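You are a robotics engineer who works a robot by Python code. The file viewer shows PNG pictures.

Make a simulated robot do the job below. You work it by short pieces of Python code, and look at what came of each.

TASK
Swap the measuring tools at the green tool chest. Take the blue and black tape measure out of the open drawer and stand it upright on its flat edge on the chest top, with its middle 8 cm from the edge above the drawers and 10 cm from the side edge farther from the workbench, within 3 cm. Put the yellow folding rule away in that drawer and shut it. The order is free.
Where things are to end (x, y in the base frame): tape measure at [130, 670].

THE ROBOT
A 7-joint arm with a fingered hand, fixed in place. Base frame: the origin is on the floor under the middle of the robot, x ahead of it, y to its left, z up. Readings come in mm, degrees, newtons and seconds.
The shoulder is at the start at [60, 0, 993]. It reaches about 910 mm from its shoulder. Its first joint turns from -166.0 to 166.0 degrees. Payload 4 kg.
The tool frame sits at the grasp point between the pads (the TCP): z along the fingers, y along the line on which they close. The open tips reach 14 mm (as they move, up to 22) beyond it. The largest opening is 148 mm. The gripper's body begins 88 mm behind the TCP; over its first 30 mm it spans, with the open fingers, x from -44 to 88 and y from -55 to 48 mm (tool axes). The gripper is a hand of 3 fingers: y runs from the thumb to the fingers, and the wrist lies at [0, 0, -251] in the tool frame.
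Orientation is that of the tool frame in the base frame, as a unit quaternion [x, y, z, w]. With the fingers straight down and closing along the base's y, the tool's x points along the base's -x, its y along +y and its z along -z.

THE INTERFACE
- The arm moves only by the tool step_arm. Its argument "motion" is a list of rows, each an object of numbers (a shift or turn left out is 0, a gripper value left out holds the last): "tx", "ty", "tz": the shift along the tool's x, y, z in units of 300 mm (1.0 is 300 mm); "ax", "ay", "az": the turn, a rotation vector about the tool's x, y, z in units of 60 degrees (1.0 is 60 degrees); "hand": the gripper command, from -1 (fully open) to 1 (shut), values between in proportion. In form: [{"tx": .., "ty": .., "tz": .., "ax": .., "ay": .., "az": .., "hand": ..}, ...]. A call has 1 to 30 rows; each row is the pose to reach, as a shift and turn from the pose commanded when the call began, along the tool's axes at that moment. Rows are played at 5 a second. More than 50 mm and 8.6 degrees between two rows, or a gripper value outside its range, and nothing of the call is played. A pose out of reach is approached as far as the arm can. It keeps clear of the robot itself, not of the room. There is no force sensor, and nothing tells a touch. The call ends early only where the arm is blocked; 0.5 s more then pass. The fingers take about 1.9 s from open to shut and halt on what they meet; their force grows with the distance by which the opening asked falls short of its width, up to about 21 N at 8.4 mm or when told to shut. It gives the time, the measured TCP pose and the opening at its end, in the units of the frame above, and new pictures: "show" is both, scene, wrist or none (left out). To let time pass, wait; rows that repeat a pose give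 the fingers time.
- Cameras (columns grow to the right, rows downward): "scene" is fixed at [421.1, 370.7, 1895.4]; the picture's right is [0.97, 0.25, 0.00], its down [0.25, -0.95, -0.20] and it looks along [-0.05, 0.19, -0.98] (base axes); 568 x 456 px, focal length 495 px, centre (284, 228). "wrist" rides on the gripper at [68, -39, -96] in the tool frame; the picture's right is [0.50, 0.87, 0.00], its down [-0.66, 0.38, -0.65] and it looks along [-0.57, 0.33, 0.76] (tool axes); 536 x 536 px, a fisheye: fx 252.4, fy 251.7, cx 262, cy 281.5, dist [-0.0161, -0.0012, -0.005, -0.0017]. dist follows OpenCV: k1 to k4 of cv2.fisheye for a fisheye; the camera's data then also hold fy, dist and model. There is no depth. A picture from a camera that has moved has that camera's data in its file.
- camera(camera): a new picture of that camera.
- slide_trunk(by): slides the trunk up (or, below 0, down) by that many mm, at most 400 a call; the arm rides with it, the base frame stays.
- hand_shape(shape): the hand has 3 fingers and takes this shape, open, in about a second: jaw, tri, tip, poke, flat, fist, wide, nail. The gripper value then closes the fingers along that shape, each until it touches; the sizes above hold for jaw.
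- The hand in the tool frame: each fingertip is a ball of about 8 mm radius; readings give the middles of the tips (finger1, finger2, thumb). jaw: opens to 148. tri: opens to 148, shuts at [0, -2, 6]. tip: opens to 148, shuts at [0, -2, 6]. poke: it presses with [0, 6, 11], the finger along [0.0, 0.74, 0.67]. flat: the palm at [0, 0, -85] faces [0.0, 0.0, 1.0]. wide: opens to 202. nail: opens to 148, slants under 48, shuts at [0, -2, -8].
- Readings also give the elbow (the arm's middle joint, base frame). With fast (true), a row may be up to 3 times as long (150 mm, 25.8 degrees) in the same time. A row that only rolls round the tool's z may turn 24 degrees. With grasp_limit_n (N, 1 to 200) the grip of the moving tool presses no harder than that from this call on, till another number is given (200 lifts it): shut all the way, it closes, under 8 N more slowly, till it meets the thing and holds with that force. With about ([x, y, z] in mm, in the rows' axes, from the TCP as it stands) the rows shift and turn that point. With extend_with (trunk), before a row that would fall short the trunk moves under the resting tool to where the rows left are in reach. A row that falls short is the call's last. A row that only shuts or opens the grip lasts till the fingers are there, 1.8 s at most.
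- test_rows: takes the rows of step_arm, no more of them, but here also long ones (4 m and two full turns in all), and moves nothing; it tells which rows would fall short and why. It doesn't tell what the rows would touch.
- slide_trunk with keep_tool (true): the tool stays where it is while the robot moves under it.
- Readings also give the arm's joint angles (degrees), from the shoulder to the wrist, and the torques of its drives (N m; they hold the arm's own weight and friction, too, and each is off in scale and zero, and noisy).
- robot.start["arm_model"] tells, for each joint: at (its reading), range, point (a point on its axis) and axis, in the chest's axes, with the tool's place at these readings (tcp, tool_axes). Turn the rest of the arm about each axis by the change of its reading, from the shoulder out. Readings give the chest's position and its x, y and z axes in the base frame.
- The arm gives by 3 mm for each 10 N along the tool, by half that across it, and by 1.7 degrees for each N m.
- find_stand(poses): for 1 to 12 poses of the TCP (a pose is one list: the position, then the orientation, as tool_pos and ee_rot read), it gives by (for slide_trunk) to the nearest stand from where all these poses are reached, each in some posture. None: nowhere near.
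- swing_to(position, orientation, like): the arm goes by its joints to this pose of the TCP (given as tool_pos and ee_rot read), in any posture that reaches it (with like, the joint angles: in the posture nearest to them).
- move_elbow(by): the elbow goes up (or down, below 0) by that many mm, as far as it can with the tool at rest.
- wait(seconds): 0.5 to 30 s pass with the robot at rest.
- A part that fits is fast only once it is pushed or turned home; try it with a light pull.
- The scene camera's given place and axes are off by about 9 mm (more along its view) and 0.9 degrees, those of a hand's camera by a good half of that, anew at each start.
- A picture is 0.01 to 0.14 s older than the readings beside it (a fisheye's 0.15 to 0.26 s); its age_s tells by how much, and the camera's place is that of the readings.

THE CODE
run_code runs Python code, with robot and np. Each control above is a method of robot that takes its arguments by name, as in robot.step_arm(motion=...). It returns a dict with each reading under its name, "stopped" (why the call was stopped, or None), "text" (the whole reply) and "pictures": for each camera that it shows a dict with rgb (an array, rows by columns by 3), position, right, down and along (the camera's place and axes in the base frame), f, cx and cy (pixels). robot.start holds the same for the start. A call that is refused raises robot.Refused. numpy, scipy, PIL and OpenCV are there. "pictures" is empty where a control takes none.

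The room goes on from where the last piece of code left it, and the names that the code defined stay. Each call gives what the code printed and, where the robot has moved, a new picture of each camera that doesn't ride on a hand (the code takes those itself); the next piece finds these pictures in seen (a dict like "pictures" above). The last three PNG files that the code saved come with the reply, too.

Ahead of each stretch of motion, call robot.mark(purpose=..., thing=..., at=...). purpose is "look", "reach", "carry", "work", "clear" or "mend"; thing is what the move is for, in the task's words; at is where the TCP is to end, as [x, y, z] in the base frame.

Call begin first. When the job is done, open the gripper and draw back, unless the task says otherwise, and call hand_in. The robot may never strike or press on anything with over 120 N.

Request:
begin()

```text
The code runs in /workdir/runs/start0.
time_s: 0.0
tool_pos: [76.5, 436.1, 1211.4]
ee_rot: [0.001, 1.0, 0.0, 0.001]
finger_gap: 148.0
shape: jaw
fingertips: [[71.6, 41.5, 5.5], [-71.1, 41.3, 6.2], [0.5, -81.4, 6.3]]
joint angles: [-78.3, 22.1, 17.8, 43.7, -7.3, 115.0, 1.9]
joint torques: [0.62, -14.41, 0.85, -4.96, 0.12, 0.04, 0.2]
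elbow: [79.2, 155.8, 1289.3]
trunk travel left (down, up): [-428.0, 162.0]
chest position: [0.4, -0.4, 992.8]
chest axes: [[1.0, 0.0, 0.0], [0.0, 1.0, -0.0002], [0.0, 0.0002, 1.0]]
at 0 s; pictures: scene
```

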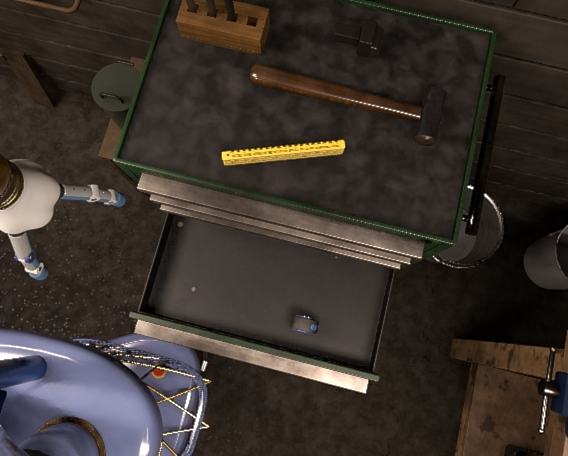

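```python
from PIL import Image
import json
print(robot.start.keys())
print(robot.start['text'])
print(robot.start['arm_model'])
s=robot.camera(camera='scene'); w=robot.camera(camera='wrist')
P=s['pictures']['scene']; W=w['pictures']['wrist']
print({k:v for k,v in P.items() if k!='rgb'})
print({k:v for k,v in W.items() if k!='rgb'})
Image.fromarray(P['rgb']).resize((1704,1368),Image.LANCZOS).save('scene0.png')
Image.fromarray(W['rgb']).resize((1072,1072),Image.LANCZOS).save('wrist0.png')
Image.fromarray(P['rgb']).crop((270,295,340,355)).resize((980,840),Image.BICUBIC).save('tape0.png')
```

```text
dict_keys(['stopped', 'text', 'time_s', 'tool_pos', 'ee_rot', 'finger_gap', 'shape', 'fingertips', 'joint angles', 'joint torques', 'elbow', 'trunk travel left (down, up)', 'chest position', 'chest axes', 'pictures', 'arm_model'])
time_s: 0.0
tool_pos: [76.5, 436.1, 1211.4]
ee_rot: [0.001, 1.0, 0.0, 0.001]
finger_gap: 148.0
shape: jaw
fingertips: [[71.6, 41.5, 5.5], [-71.1, 41.3, 6.2], [0.5, -81.4, 6.3]]
joint angles: [-78.3, 22.1, 17.8, 43.7, -7.3, 115.0, 1.9]
joint torques: [0.62, -14.41, 0.85, -4.96, 0.12, 0.04, 0.2]
elbow: [79.2, 155.8, 1289.3]
trunk travel left (down, up): [-428.0, 162.0]
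chest position: [0.4, -0.4, 992.8]
chest axes: [[1.0, 0.0, 0.0], [0.0, 1.0, -0.0002], [0.0, 0.0002, 1.0]]
{'at': [-78.3, 22.06, 17.81, 43.74, -7.26, 114.95, 1.87], 'range': [[-164.0, 164.0], [-84.0, 118.0], [-147.0, 147.0], [2.0, 147.0], [-164.0, 164.0], [-115.0, 115.0], [-172.0, 172.0]], 'point': [[60.0, -0.2, -161.7], [60.0, -0.2, 0.2], [67.7, 36.9, 93.8], [81.3, 157.4, 299.1], [83.5, 236.0, 375.7], [77.2, 435.2, 468.6], [77.2, 435.3, 398.6]], 'axis': [[0.0, 0.0002, -1.0], [-0.9792, 0.2028, 0.0001], [0.0762, 0.3676, 0.9268], [-0.9898, -0.0845, 0.1149], [-0.0283, 0.9059, 0.4225], [-0.9995, -0.0314, 0.0004], [-0.0004, 0.0007, -1.0]], 'slides': [False, False, False, False, False, False, False], 'tcp': [77.1, 435.4, 217.9], 'tool_axes': [[-1.0, 0.0012, 0.0004], [0.0012, 1.0, 0.0007], [-0.0004, 0.0007, -1.0]]}
{'position': array([ 421.1,  370.7, 1895.4]), 'right': array([0.9673, 0.2537, 0.    ]), 'down': array([ 0.2488, -0.9484, -0.1965]), 'along': array([-0.0498,  0.19  , -0.9805]), 'f': 495.3, 'cx': 284.0, 'cy': 228.0, 'age_s': 0.031}
{'position': array([   9.3,  396.3, 1307.1]), 'right': array([-4.987e-01,  8.668e-01, -4.000e-04]), 'down': array([0.6555, 0.3776, 0.654 ]), 'along': array([ 0.5671,  0.3258, -0.7565]), 'f': 252.4, 'cx': 262.0, 'cy': 281.5, 'fy': 251.7, 'dist': array([-0.0161, -0.0012, -0.005 , -0.0017]), 'model': 'fisheye', 'age_s': 0.184}
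at 0 s; pictures: scene0.png, wrist0.png, tape0.png
```

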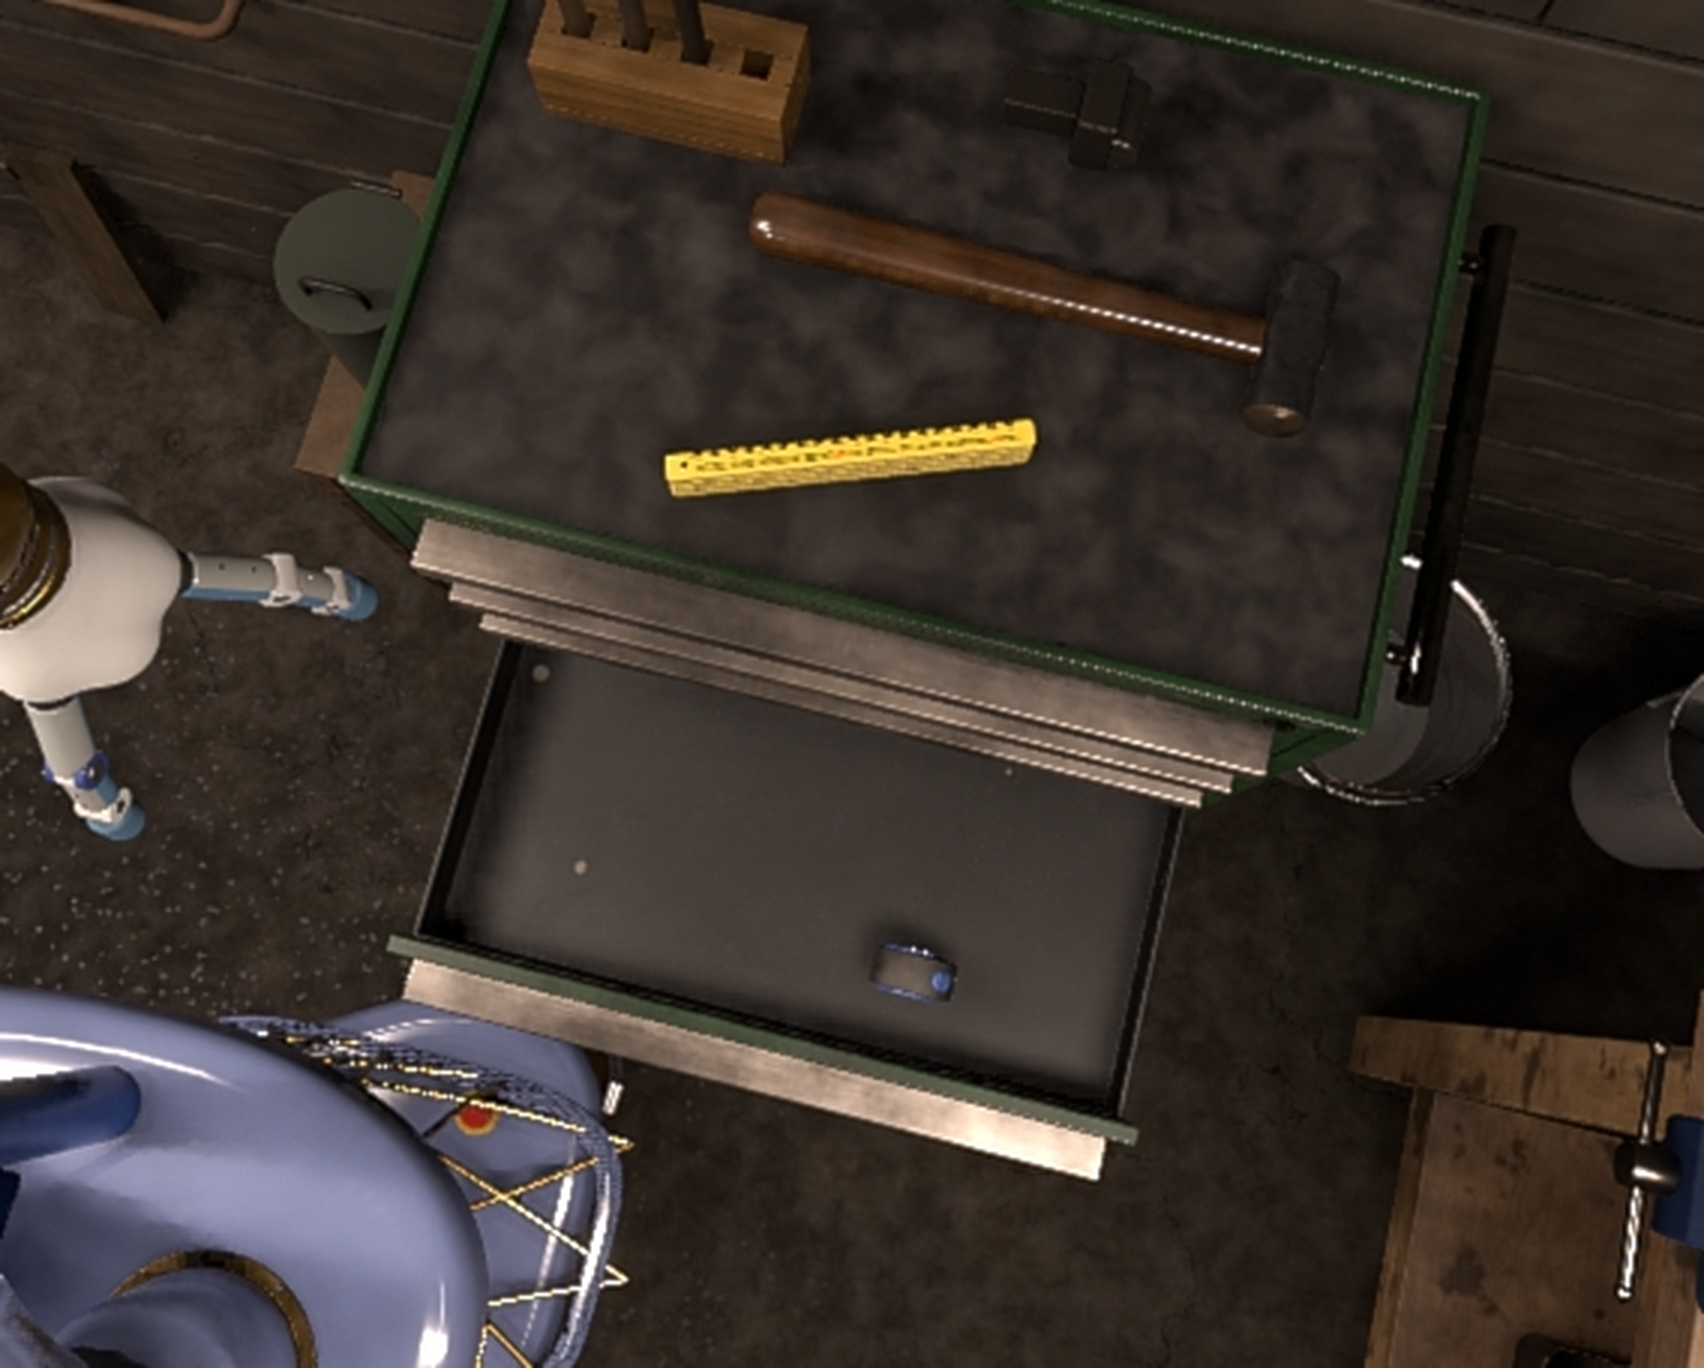

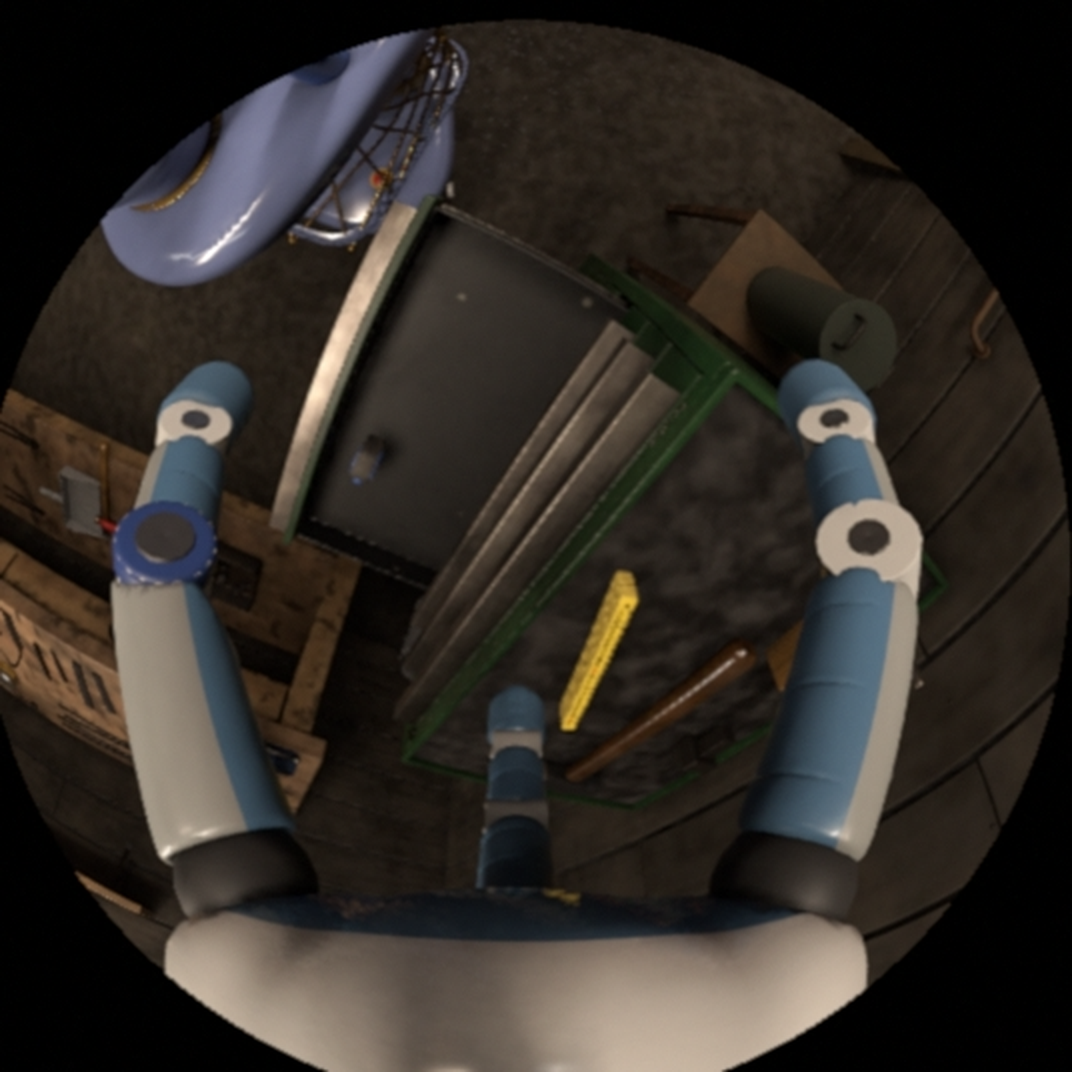

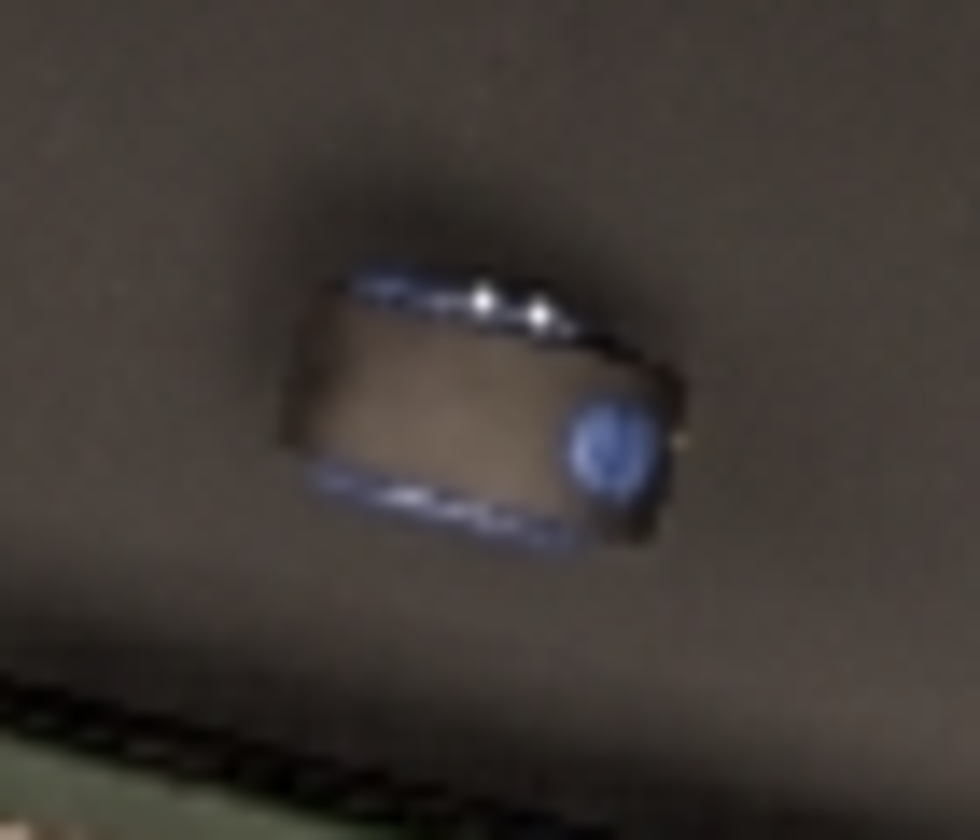

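```python
import cv2
from scipy.spatial.transform import Rotation as R
from scipy.optimize import least_squares
np.set_printoptions(precision=1,suppress=True)
def ray(C,u,v):
    if C.get('model')=='fisheye':
        K=np.array([[C['f'],0,C['cx']],[0,C['fy'],C['cy']],[0,0,1]])
        x=(u-C['cx'])/C['f']; y=(v-C['cy'])/C['fy']; td=np.hypot(x,y); k=C['dist']; t=td
        for i in range(20): t=td/(1+k[0]*t**2+k[1]*t**4+k[2]*t**6+k[3]*t**8)
        d=np.array([np.sin(t)*x/td,np.sin(t)*y/td,np.cos(t)])
    else:
        d=np.array([(u-C['cx'])/C['f'],(v-C['cy'])/C['f'],1.])
    d=d[0]*C['right']+d[1]*C['down']+d[2]*C['along']
    return np.array(C['position']),d/np.linalg.norm(d)
def proj(C,p):
    q=np.asarray(p,float)-C['position']; x,y,z=q@C['right'],q@C['down'],q@C['along']
    if C.get('model')=='fisheye':
        r=np.hypot(x,y); t=np.arctan2(r,z); k=C['dist']; td=t*(1+k[0]*t**2+k[1]*t**4+k[2]*t**6+k[3]*t**8)
        return np.array([C['cx']+C['f']*td*x/r,C['cy']+C['fy']*td*y/r])
    return np.array([C['cx']+C['f']*x/z,C['cy']+C['f']*y/z])
def onz(C,u,v,z):
    o,d=ray(C,u,v); return o+d*(z-o[2])/d[2]
def tri(*obs):
    A=np.zeros((3,3)); b=np.zeros(3)
    for C,u,v in obs:
        o,d=ray(C,u,v); M=np.eye(3)-np.outer(d,d); A+=M; b+=M@o
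    p=np.linalg.solve(A,b)
    return p,[np.round(proj(C,p)-[u,v],1) for C,u,v in obs]
def crop(C,box,name,sc=6,gamma=0.7,grid=10,pts=None):
    from PIL import ImageDraw
    im=(255*(C['rgb']/255.)**gamma).astype(np.uint8)
    x0,y0,x1,y1=box
    I=Image.fromarray(im).crop(box).resize(((x1-x0)*sc,(y1-y0)*sc),Image.BICUBIC)
    D=ImageDraw.Draw(I)
    if grid:
        for x in range((x0//grid+1)*grid,x1,grid):
            X=(x-x0+.5)*sc; D.line([X,0,X,8],fill=(255,255,0)); D.text((X-8,10),str(x),fill=(255,255,0))
        for y in range((y0//grid+1)*grid,y1,grid):
            Y=(y-y0+.5)*sc; D.line([0,Y,8,Y],fill=(255,255,0)); D.text((10,Y-5),str(y),fill=(255,255,0))
    if pts is not None:
        for p in pts:
            u,v=proj(C,p); X=(u-x0+.5)*sc;Y=(v-y0+.5)*sc
            D.ellipse([X-3,Y-3,X+3,Y+3],outline=(255,0,0))
    I.save(name)
# average several stills for less noise
def still(cam,n=6):
    L=[robot.camera(camera=cam)['pictures'][cam] for i in range(n)]
    C=dict(L[-1]); C['rgb']=np.mean([l['rgb'] for l in L],0).round().astype(np.uint8); return C
P=still('scene');W=still('wrist')
crop(W,(120,80,400,300),'a.png',sc=5)
crop(W,(180,240,420,420),'b.png',sc=6)
crop(P,(100,130,480,410),'c.png',sc=4,grid=20)
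```

```text
at 0 s; pictures: a.png, b.png, c.png
```

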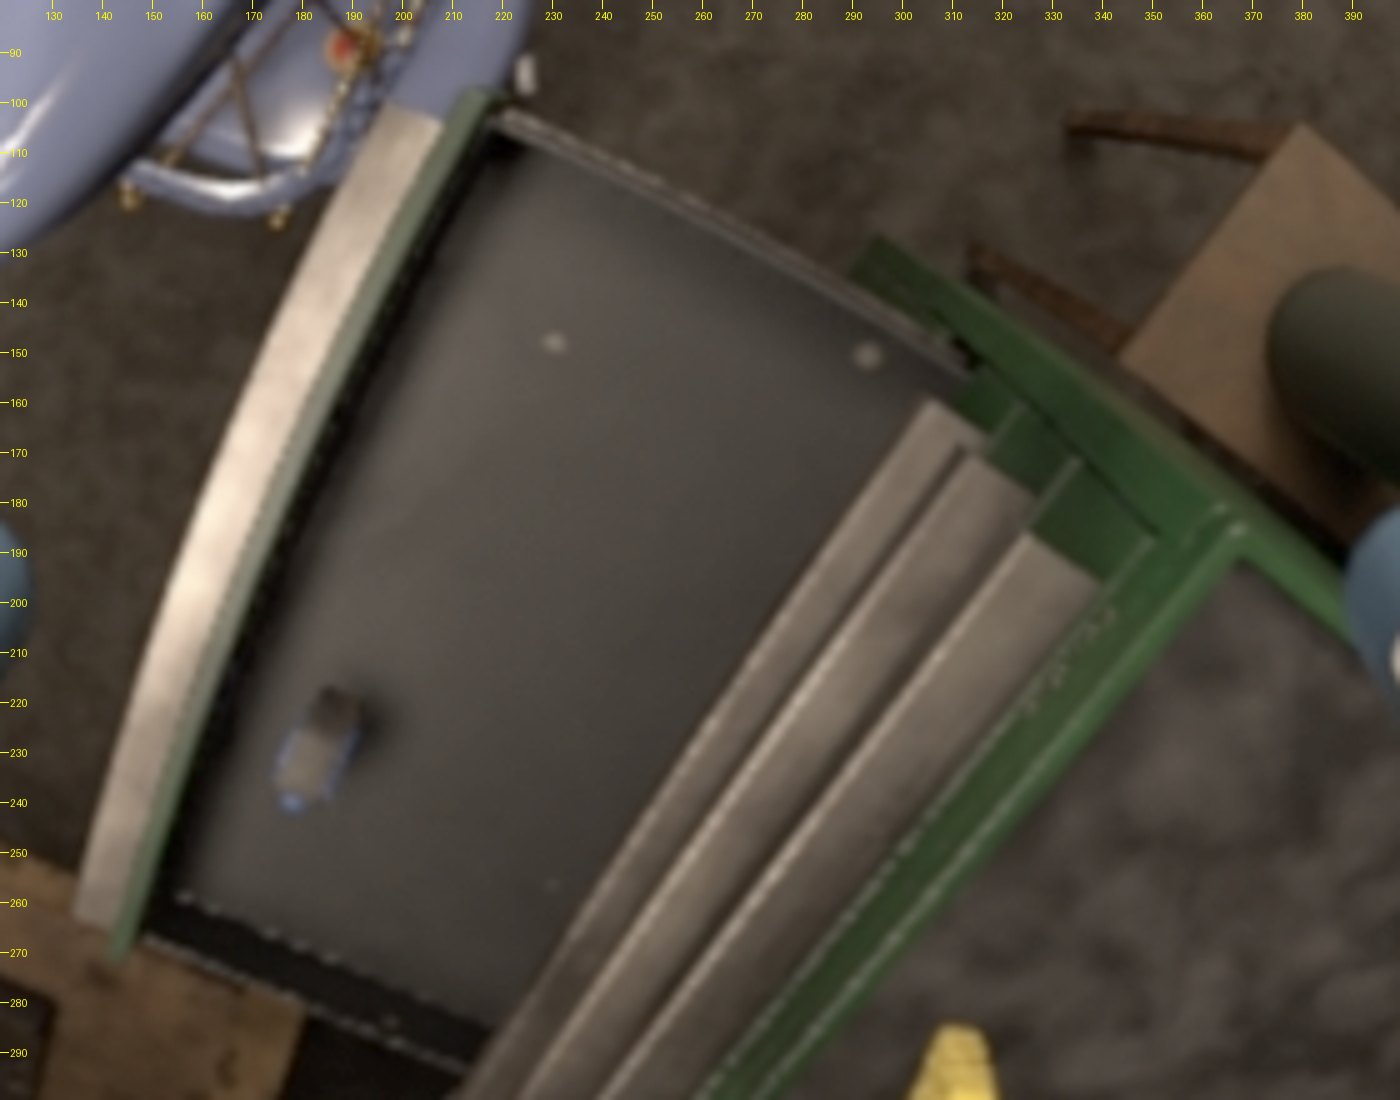

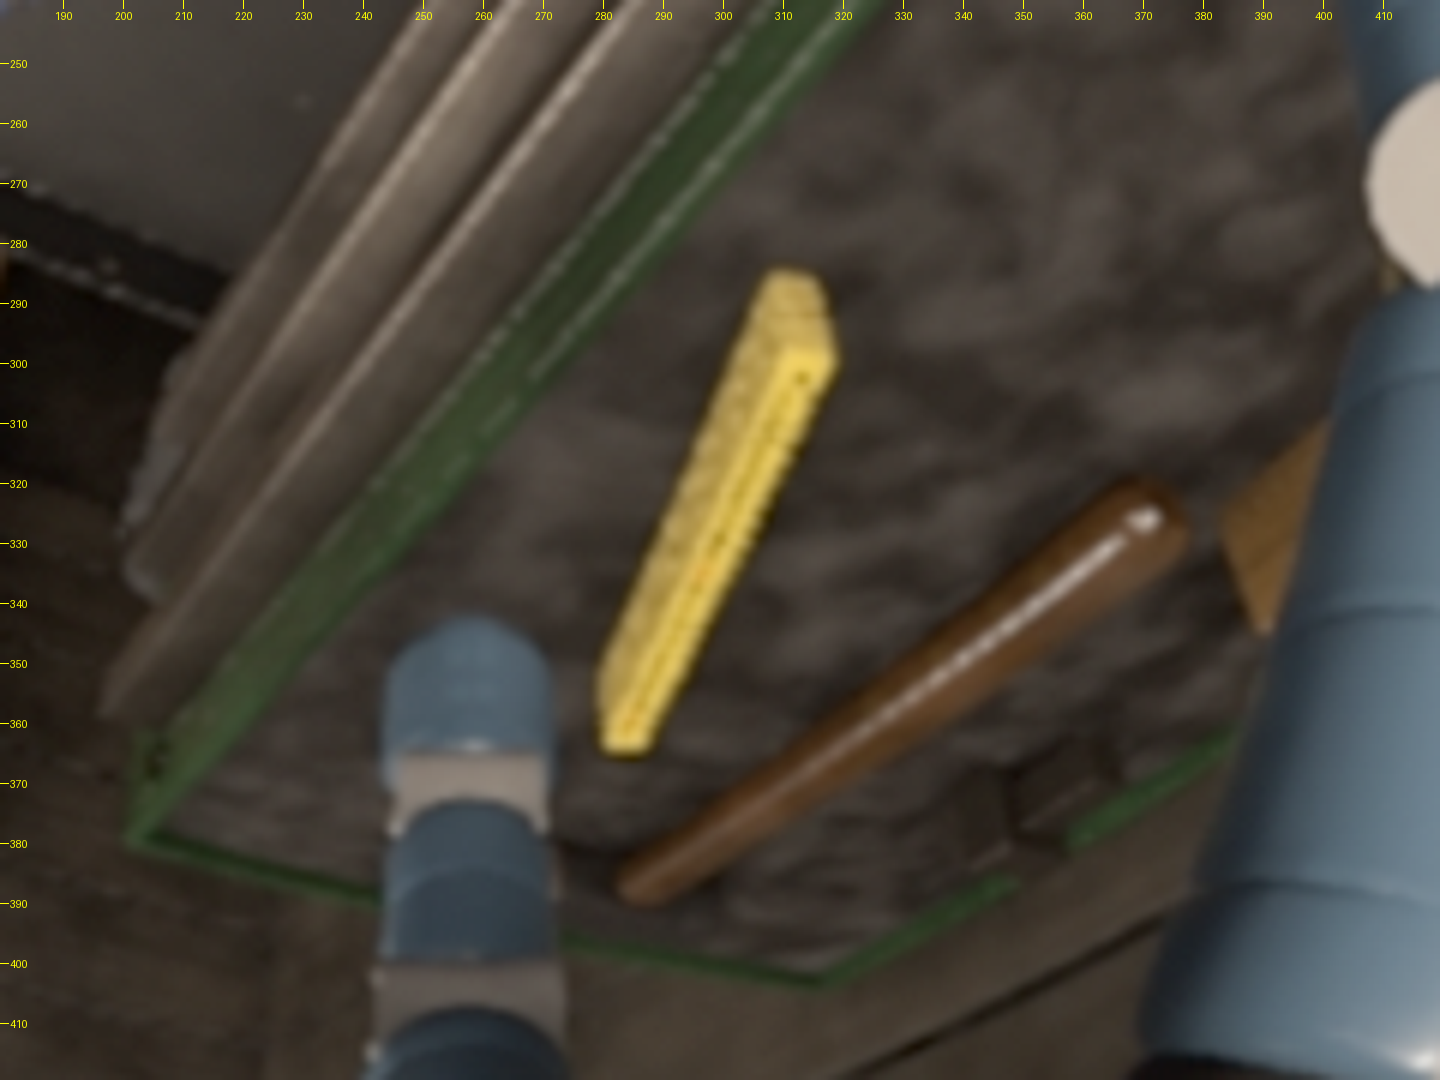

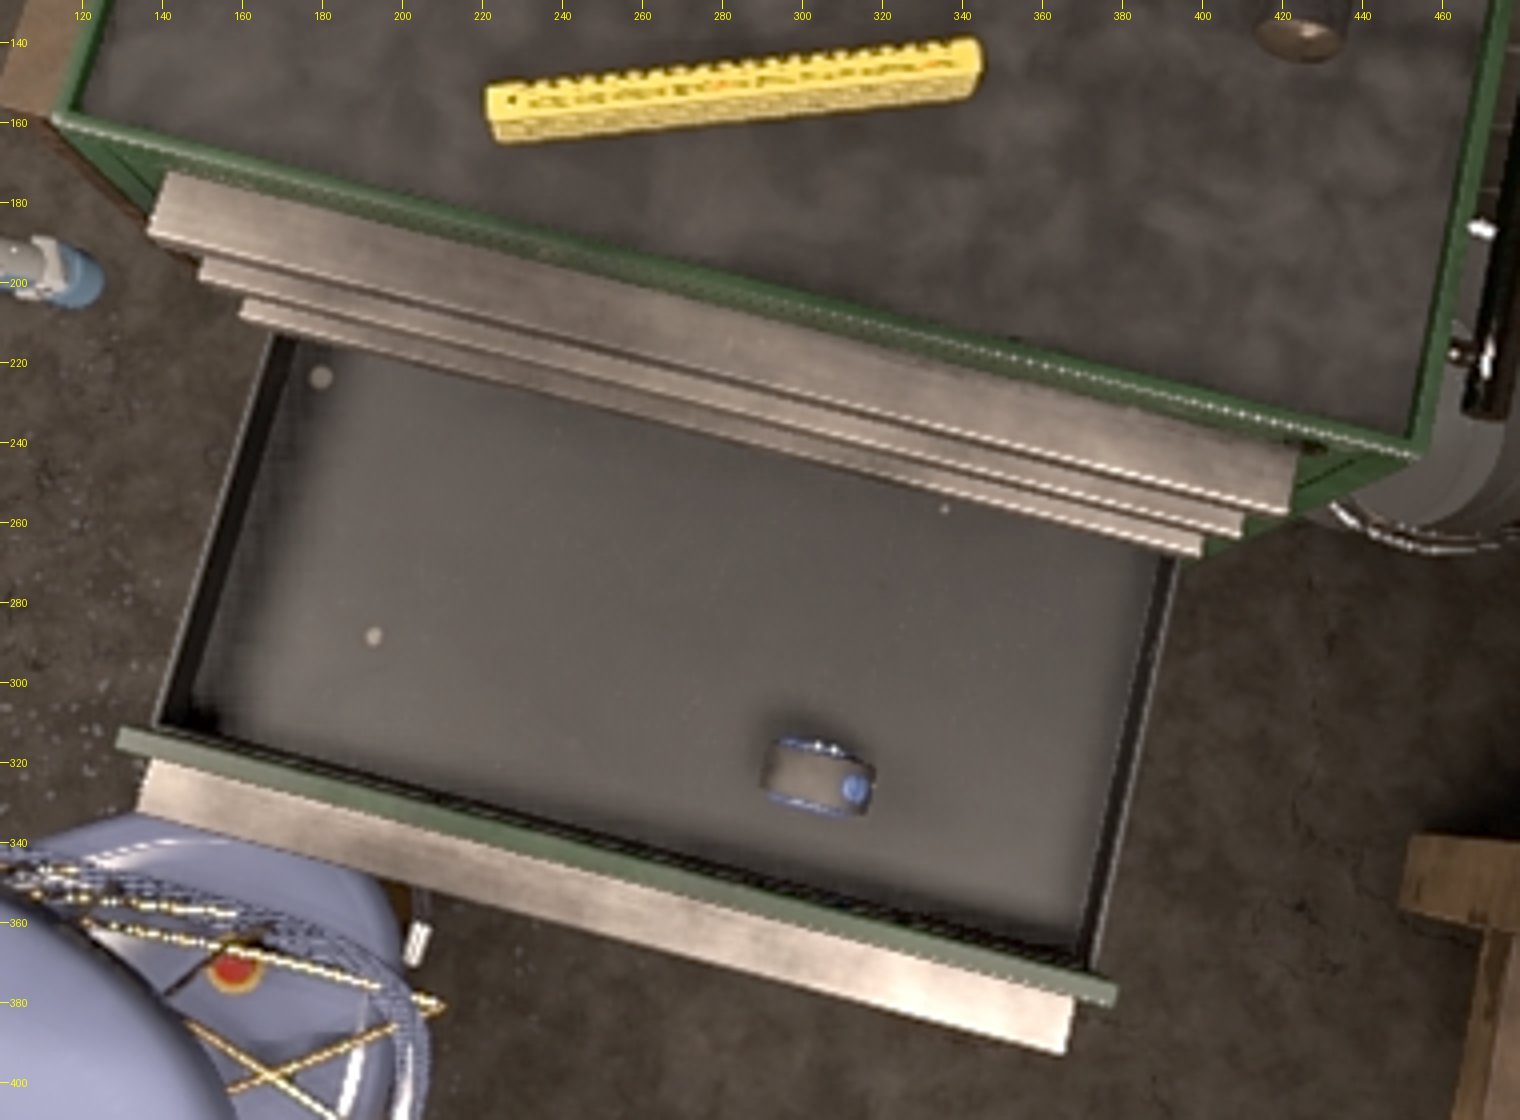

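```python
sc=lambda X,Y:(100+X/4-.5,130+Y/4-.5)
wa=lambda X,Y:(120+X/5-.5,80+Y/5-.5)
wb=lambda X,Y:(180+X/6-.5,240+Y/6-.5)
M={
'spot1':(sc(321,377),wa(868,355)),
'spot2':(sc(374,636),wa(554,342)),
'spot3':(sc(945,509),wa(552,884)),
'topFL':(sc(54,119),wa(1240,525)),
'topFR':(sc(1423,457),wb(127,843)),
'topBR':((494.7,30.5),wb(826,990)),
'h1L':(sc(148,233),wa(1027,532)),
'h2L':(sc(198,277),wa(970,452)),
'h3L':(sc(239,317),wa(930,399)),
'h1R':(sc(1288,513),wb(100,712)),
'h4L':(sc(136,809),wa(386,102)),
'h4Lin':(sc(155,759),wa(443,124)),
'h4R':(sc(1065,1053),wa(74,915)),
'frontL':(sc(120,737),wa(480,90)),
'frontR':(sc(1116,996),wa(119,961)),
'button':(sc(854,788),wa(291,802)),
'rivet':(sc(512,100),wb(801,378)),
'ruleR':(sc(981,54),wb(624,751)),
'red':(sc(233,967),wa(343,46)),
}
for k,(a,b) in M.items():
    print(k,*tri((P,*a),(W,*b)))
```

```text
spot1 [ 82.6 551.3 590.2] [array([-0.5,  4.6]), array([4. , 1.8])]
spot2 [164.6 395.  594.8] [array([-1.7,  4.2]), array([3.4, 2.1])]
spot3 [509.4 568.7 579.4] [array([-1.,  6.]), array([4. , 1.9])]
topFL [ 20.  590.8 968.1] [array([1.6, 4.3]), array([5.6, 1.2])]
topFR [696.5 590.2 970.8] [array([-0.6,  6.5]), array([3.7, 1.5])]
topBR [ 696.7 1050.4  966.9] [array([1.3, 7.4]), array([3.6, 1.2])]
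h1L [ 67.1 553.6 931.1] [array([0.6, 4.5]), array([5.3, 1.7])]
h2L [ 67.1 553.2 839.6] [array([0.2, 4.8]), array([5.1, 1.9])]
h3L [ 67.7 551.7 751.6] [array([-0.1,  4.5]), array([4.5, 1.8])]
h1R [650.1 555.4 927.4] [array([-0.9,  6.9]), array([4.2, 1.8])]
h4L [ 70.8 261.1 679.2] [array([-2.2,  2.8]), array([2.3, 2.1])]
h4Lin [ 70.7 291.1 671.4] [array([-2.2,  3. ]), array([2.5, 2.1])]
h4R [646.9 257.9 655.6] [array([-2.3,  5.6]), array([3.3, 1.9])]
frontL [ 47.2 299.  674.4] [array([-2. ,  2.8]), array([2.3, 2. ])]
frontR [669.7 298.7 656.8] [array([-1.9,  5.2]), array([3. , 1.6])]
button [488.7 376.6 645.5] [array([-1.9,  5.5]), array([3.7, 2.1])]
rivet [239.5 646.4 995. ] [array([1. , 5.4]), array([5.4, 1.7])]
ruleR [450.3 723.7 995.1] [array([0.8, 6.3]), array([4.6, 1.6])]
red [ 76.8 134.5 331.9] [array([-3.1,  3.3]), array([2.1, 2.2])]
at 0 s; pictures: none, as the robot has not moved
```

```python
def adj(C,p):
    D=dict(C); Rm=R.from_rotvec(np.radians(p[3:6])).as_matrix()
    D['position']=C['position']+p[:3]
    for k in('right','down','along'): D[k]=Rm@C[k]
    return D
def T_of(r): return np.array(r['tool_pos'],float),R.from_quat(r['ee_rot']).as_matrix()
def adjw(C,p):
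    # p in camera axes
    B=np.array([C['right'],C['down'],C['along']]).T
    return adj(C,np.r_[B@p[:3],B@p[3:6]])
keys=list(M); X0=np.array([tri((P,*M[k][0]),(W,*M[k][1]))[0] for k in keys])
def res(x):
    Ps=adj(P,x[:6]); Ws=adjw(W,x[6:12]); X=dict(zip(keys,x[12:].reshape(-1,3))); r=[]
    r+=list(x[:3]/[4,4,8])+list(x[3:6]/0.55)+list(x[6:9]/3)+list(x[9:12]/0.33)
    for k in keys:
        r+=list((proj(Ps,X[k])-M[k][0])/0.6)+list((proj(Ws,X[k])-M[k][1])/0.7)
    def eq(a,b,i,s=1.): r.append((X[a][i]-X[b][i])/s)
    for a,b in[('spot1','spot2'),('spot1','spot3'),('topFL','topFR'),('topFL','topBR'),('h1L','h1R'),('h4L','h4R'),('h4L','h4Lin'),('frontL','frontR'),('rivet','ruleR')]: eq(a,b,2)
    for a,b in[('h1L','h2L'),('h1L','h3L')]: eq(a,b,0);eq(a,b,1)
    return np.array(r)
sol=least_squares(res,np.r_[np.zeros(12),X0.ravel()])
np.set_printoptions(precision=2,suppress=True)
print(sol.x[:12],sol.cost)
np.set_printoptions(precision=1,suppress=True)
Ps=adj(P,sol.x[:6]); Ws=adjw(W,sol.x[6:12])
for k,X in zip(keys,sol.x[12:].reshape(-1,3)): print(k,X,proj(Ps,X)-M[k][0],proj(Ws,X)-M[k][1])
t0,R0=T_of(robot.start)
tips=[t0+R0@np.array(f) for f in robot.start['fingertips']]
crop(Ps,(0,150,140,300),'a.png',sc=8,pts=tips)
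crop(Ws,(60,150,460,420),'b.png',sc=4,pts=tips,grid=20)
print(tips)
```

```text
[ 0.57 -1.66 -1.94 -0.78 -0.28 -0.56  0.97  0.32 -0.08 -0.17  0.43  0.  ] 6.33933202160122
spot1 [ 85.  549.9 567.1] [0.1 0. ] [ 0.1 -0.1]
spot2 [168.6 389.8 567.2] [0.  0.1] [ 0.1 -0. ]
spot3 [517.7 565.2 567.1] [-0.1  0.2] [0.3 0.3]
topFL [ 23.1 587.3 965.7] [-0.1 -0.2] [-0.2  0. ]
topFR [702.9 586.2 965.9] [ 0.1 -0. ] [-0.  -0.3]
topBR [ 700.2 1043.6  965.7] [-0.1 -0.1] [-0.3  0.1]
h1L [ 69.8 551.1 923.9] [-0. -0.] [-0.3 -0.1]
h2L [ 69.7 551.2 829. ] [-0.   0.2] [0.2 0.1]
h3L [ 69.8 550.8 735. ] [ 0.2 -0.2] [ 0.2 -0.1]
h1R [656.2 551.7 923.8] [-0.1  0.3] [0.5 0.4]
h4L [ 70.5 250.6 642.6] [0.3 0.1] [ 0.1 -0.4]
h4Lin [ 71.6 282.9 642.5] [-0.1 -0.2] [-0.3  0.1]
h4R [657.4 249.6 642.5] [-0.  0.] [-0.   0.1]
frontL [ 46.8 290.7 642.7] [-0.  -0.3] [-0.4 -0.1]
frontR [680.7 290.3 642.8] [ 0.2 -0.2] [-0.4 -0.4]
button [497.6 370.9 630.5] [-0.1  0.2] [0.3 0.2]
rivet [243.  643.  991.9] [-0.   0.1] [0.1 0.1]
ruleR [454.4 720.1 992. ] [0.  0.1] [ 0.1 -0. ]
red [ 76.6 117.3 275.9] [-0.2  0.2] [0.3 0.4]
[array([   5. ,  477.7, 1205.8]), array([ 147.7,  477.3, 1205.3]), array([  75.8,  354.7, 1205.1])]
at 0 s; pictures: a.png, b.png
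```

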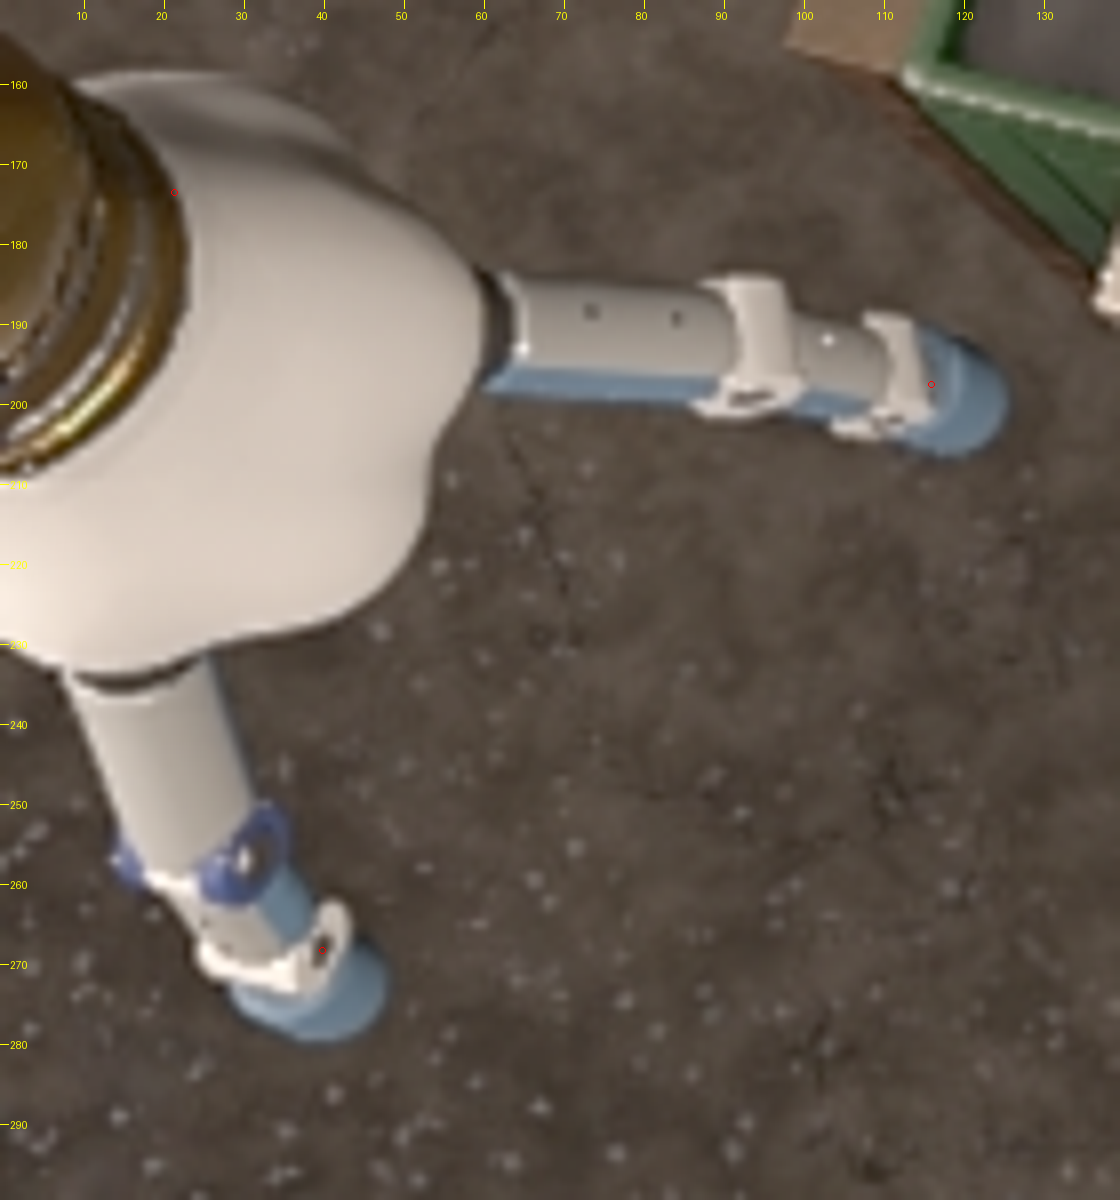

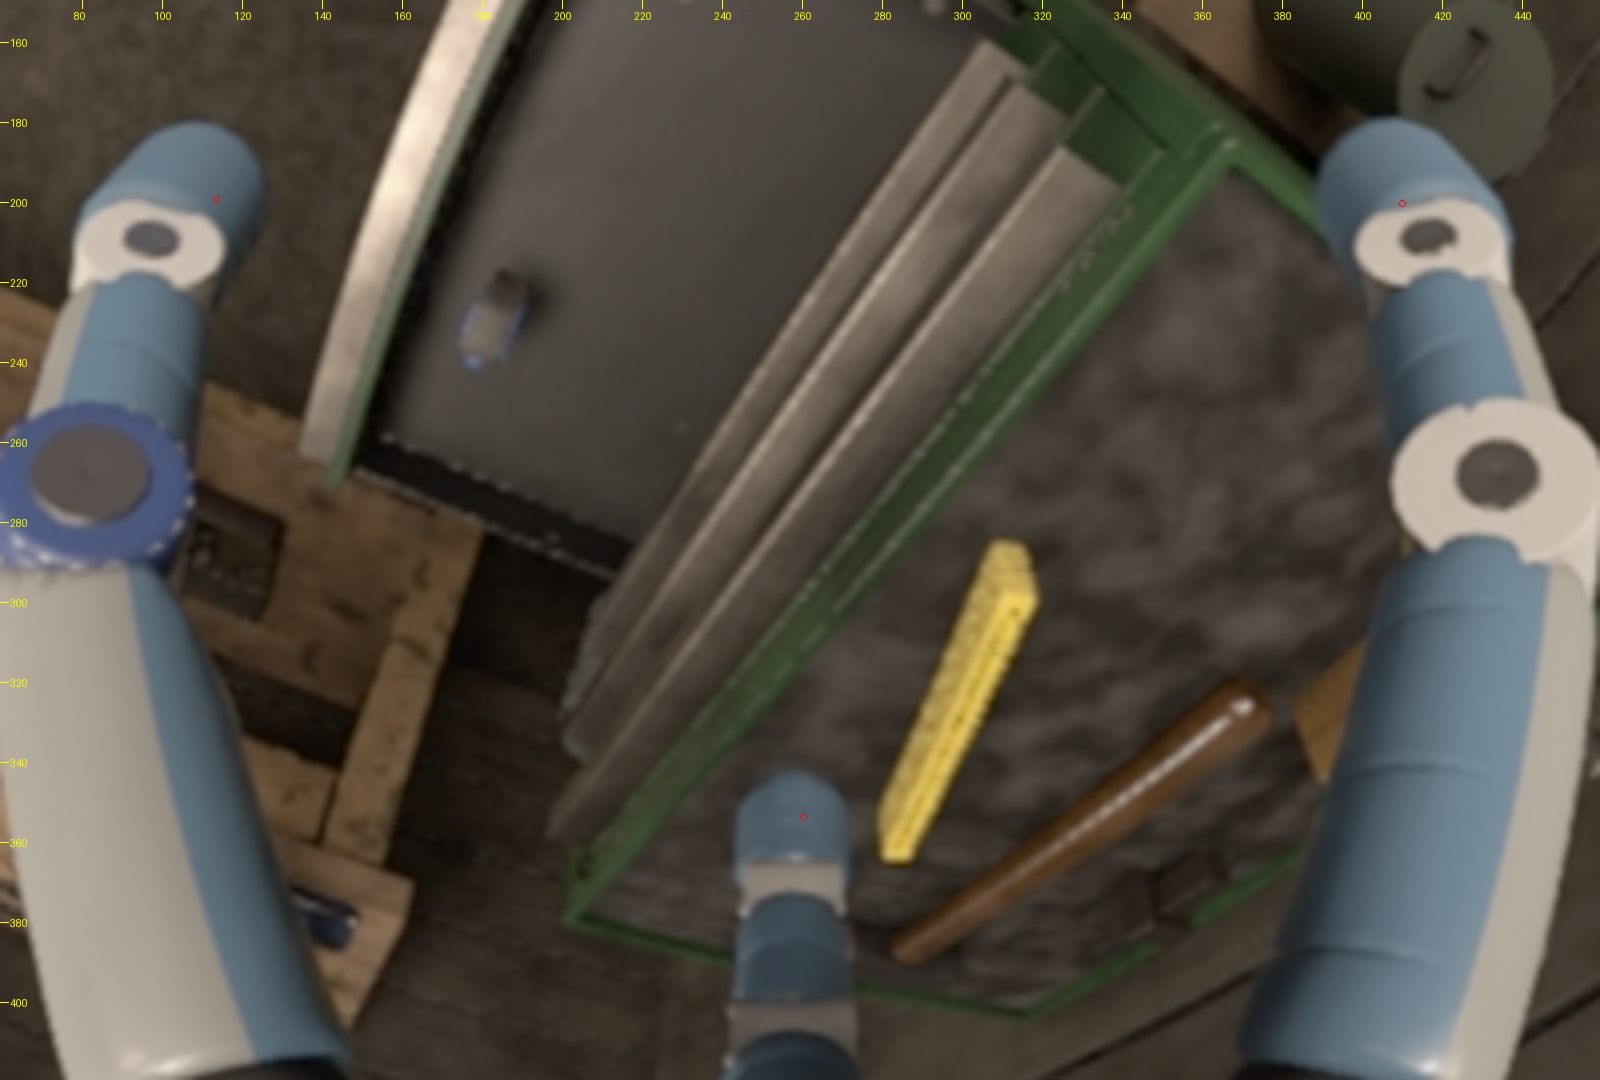

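```python
tipobs_s=[(tips[1],(118,198.5)),(tips[2],(40.3,272))]
tipobs_w=[(tips[2],(108.5,197)),(tips[0],(406.5,196)),(tips[1],(257.5,355.5))]
def res2(x):
    r=list(res(x)); Ps=adj(P,x[:6]); Ws=adjw(W,x[6:12])
    for p,uv in tipobs_s: r+=list((proj(Ps,p)-uv)/1.0)
    for p,uv in tipobs_w: r+=list((proj(Ws,p)-uv)/1.5)
    return np.array(r)
sol=least_squares(res2,sol.x)
print(np.round(sol.x[:12],2).tolist(),sol.cost)
Ps=adj(P,sol.x[:6]); Ws=adjw(W,sol.x[6:12])
for k,X in zip(keys,sol.x[12:].reshape(-1,3)): print(k,X,proj(Ps,X)-M[k][0],proj(Ws,X)-M[k][1])
for p,uv in tipobs_s: print(proj(Ps,p)-uv)
for p,uv in tipobs_w: print(proj(Ws,p)-uv)
crop(P,(210,125,360,180),'a.png',sc=10)
crop(P,(280,300,330,345),'b.png',sc=20,grid=5)
crop(W,(165,208,205,250),'c.png',sc=22,grid=5)
```

```text
[-3.86, -0.15, -9.68, -0.69, -0.19, -0.66, 3.43, 1.37, 1.17, -0.12, 0.45, 0.14] 11.165432535637823
spot1 [ 83.  551.7 576. ] [0.1 0.1] [ 0.1 -0.1]
spot2 [165.4 393.4 576.1] [0.1 0.1] [ 0.1 -0.1]
spot3 [510.4 566.  576. ] [-0.1  0.2] [0.3 0.4]
topFL [ 22.6 588.4 969.5] [ 0.  -0.1] [-0.1 -0.1]
topFR [694.  585.9 969.6] [ 0.  -0.1] [-0.1 -0.2]
topBR [ 692.3 1038.   969.4] [-0.1 -0.1] [-0.3  0.2]
h1L [ 68.5 552.6 928.3] [ 0.1 -0. ] [-0.2 -0.3]
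h2L [ 68.5 552.6 835.2] [0.  0.2] [0.2 0.1]
h3L [ 68.5 552.2 742.8] [ 0.2 -0.2] [ 0.2 -0.1]
h1R [647.6 551.9 928.1] [-0.1  0.3] [0.4 0.6]
h4L [ 68.3 256.  650.3] [0.3 0.1] [ 0.1 -0.5]
h4Lin [ 69.5 287.9 650.3] [-0.1 -0.2] [-0.3  0.1]
h4R [647.8 254.1 650.3] [-0.1 -0. ] [-0.1  0.2]
frontL [ 45.  295.6 650.2] [ 0.1 -0.2] [-0.3 -0.2]
frontR [670.9 294.2 650.2] [ 0.1 -0.3] [-0.5 -0.3]
button [490.4 374.1 638. ] [-0.1  0.2] [0.3 0.2]
rivet [239.9 642.9 995.5] [0.  0.1] [0.1 0. ]
ruleR [448.8 718.6 995.5] [0.  0.1] [0.1 0. ]
red [ 73.7 125.  288.9] [-0.2  0.2] [0.3 0.4]
[-0.9  0.7]
[-0.  -1.1]
[-0.1  0.8]
[0.4 0.9]
[-0.3 -2.3]
at 0 s; pictures: a.png, b.png, c.png
```

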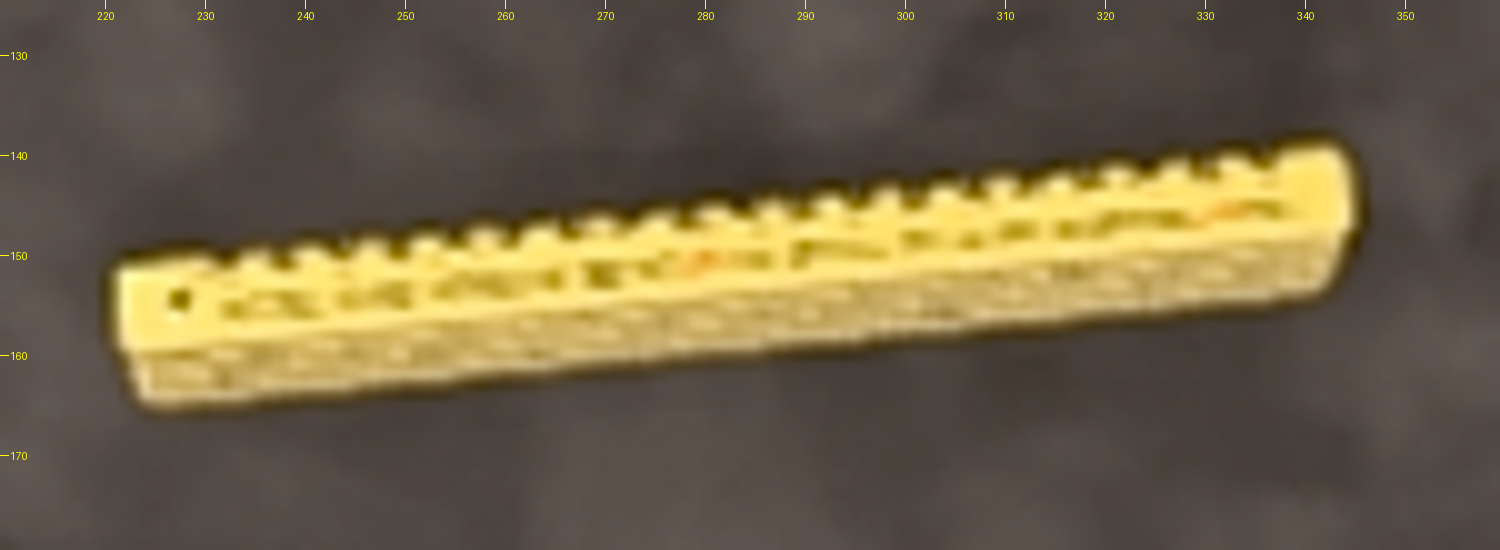

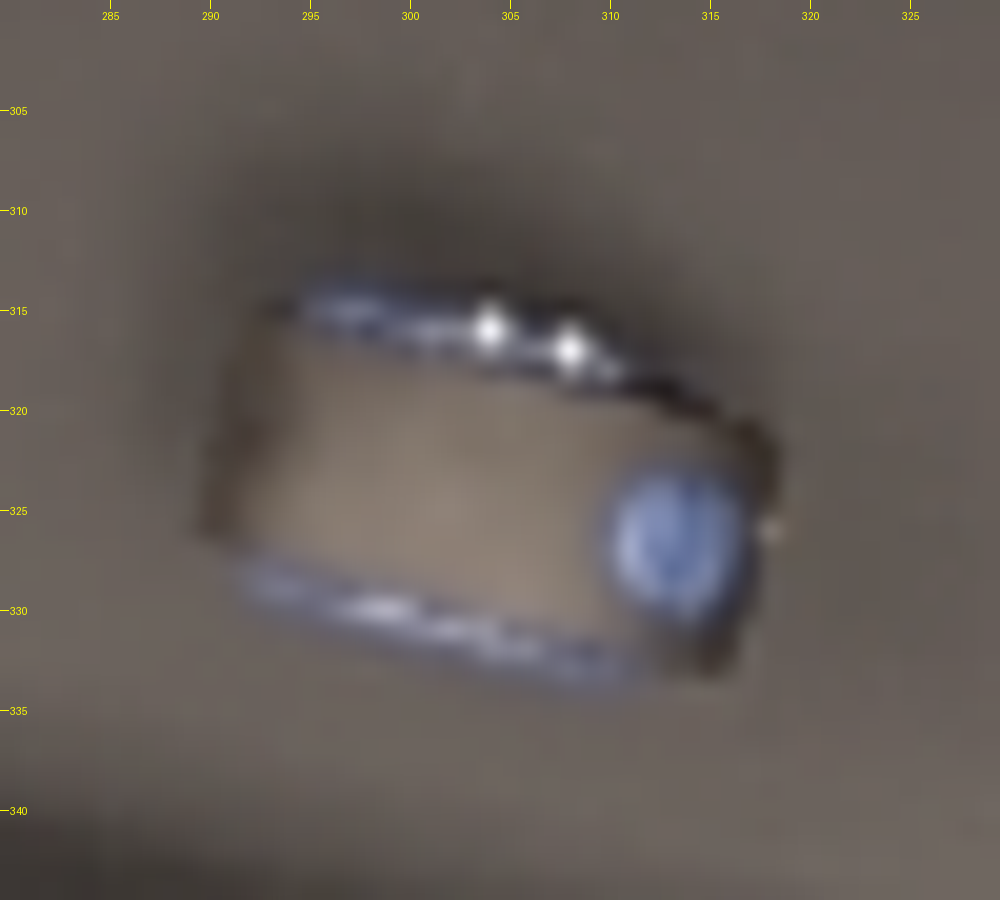

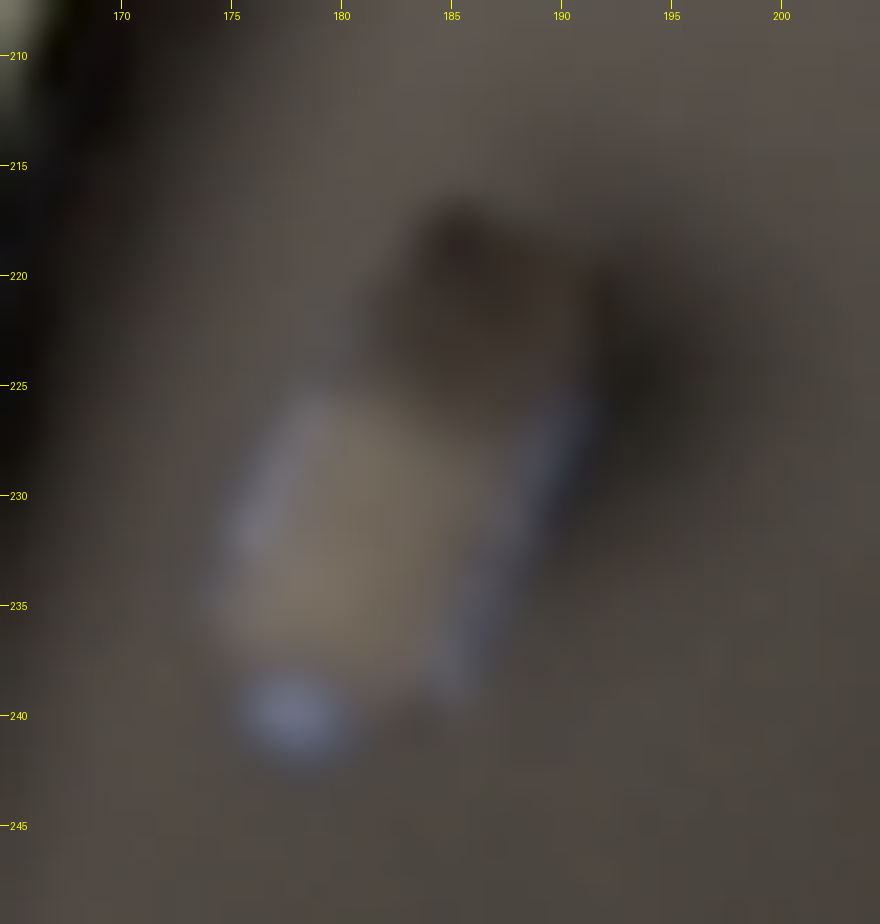

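```python
zt=995.5
A=[onz(Ps,*p,zt) for p in [(220.8,150.8),(221.5,159.3),(344.2,138.8),(344.9,147.4)]]
print('rule top corners',A)
e0=(A[0]+A[1])/2;e1=(A[2]+A[3])/2; print(e0,e1,np.linalg.norm(e1-e0),np.degrees(np.arctan2(*(e1-e0)[[1,0]])),np.linalg.norm(A[0]-A[1]))
for z in (960,963,966,969): print(z,onz(Ps,223.3,165,z),onz(Ps,341.8,153.8,z),onz(Ws,*wb(770,270),z))
print('tape',[onz(Ps,*p,625) for p in [(292,314.5),(289.3,326.3),(318.8,321),(316,333.6),(302,314.3),(300,332.3)]])
def ori(yaw,tilt=0,az=90):
    # fingers down, y at yaw from base y; then lean so that z points toward azimuth az
    R0=np.array([[-1,0,0],[0,1,0],[0,0,-1.]])
    a=np.radians(az); ax=np.array([np.sin(a),-np.cos(a),0])
    return R.from_rotvec(ax*np.radians(tilt))*R.from_euler('z',yaw,degrees=True)*R.from_matrix(R0)
print(ori(0,20,90).as_matrix())
def pose(p,r): return list(map(float,p))+list(map(float,r.as_quat()))
for t in (10,13,16,19,22):
    a=robot.find_stand(poses=[pose([305,667,988],ori(20,t,70)),pose([305,667,1040],ori(20,t,70))])
    b=robot.find_stand(poses=[pose([130,660,1005],ori(0,t,90)),pose([130,660,1050],ori(0,t,90))])
    print(t,a['text'],'|',b['text'])
```

```text
rule top corners [array([225.7, 647. , 995.5]), array([231.4, 631.2, 995.5]), array([445.9, 726.6, 995.5]), array([451. , 710.3, 995.5])]
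[228.6 639.1 995.5] [448.5 718.4 995.5] 233.787419569945 19.83975981946754 16.80967078606391
960 [230.5 631.2 960. ] [449.4 709.5 960. ] [232.6 631.4 960. ]
963 [231.1 630.4 963. ] [449.2 708.4 963. ] [230.7 629.4 963. ]
966 [231.7 629.5 966. ] [449.1 707.3 966. ] [228.8 627.4 966. ]
969 [232.3 628.7 969. ] [449.  706.2 969. ] [226.8 625.4 969. ]
tape [array([433.3, 390.5, 625. ]), array([433.8, 360.6, 625. ]), array([502.2, 391.2, 625. ]), array([502.6, 359.5, 625. ]), array([457.6, 397. , 625. ]), array([463.1, 352.9, 625. ])]
[[-1.  -0.   0. ]
 [ 0.   0.9  0.3]
 [-0.   0.3 -0.9]]
10 by: None | by: None
13 by: None | by: None
16 by: None | by: 100.0
19 by: None | by: 100.0
22 by: None | by: 100.0
at 0 s; pictures: scene
```

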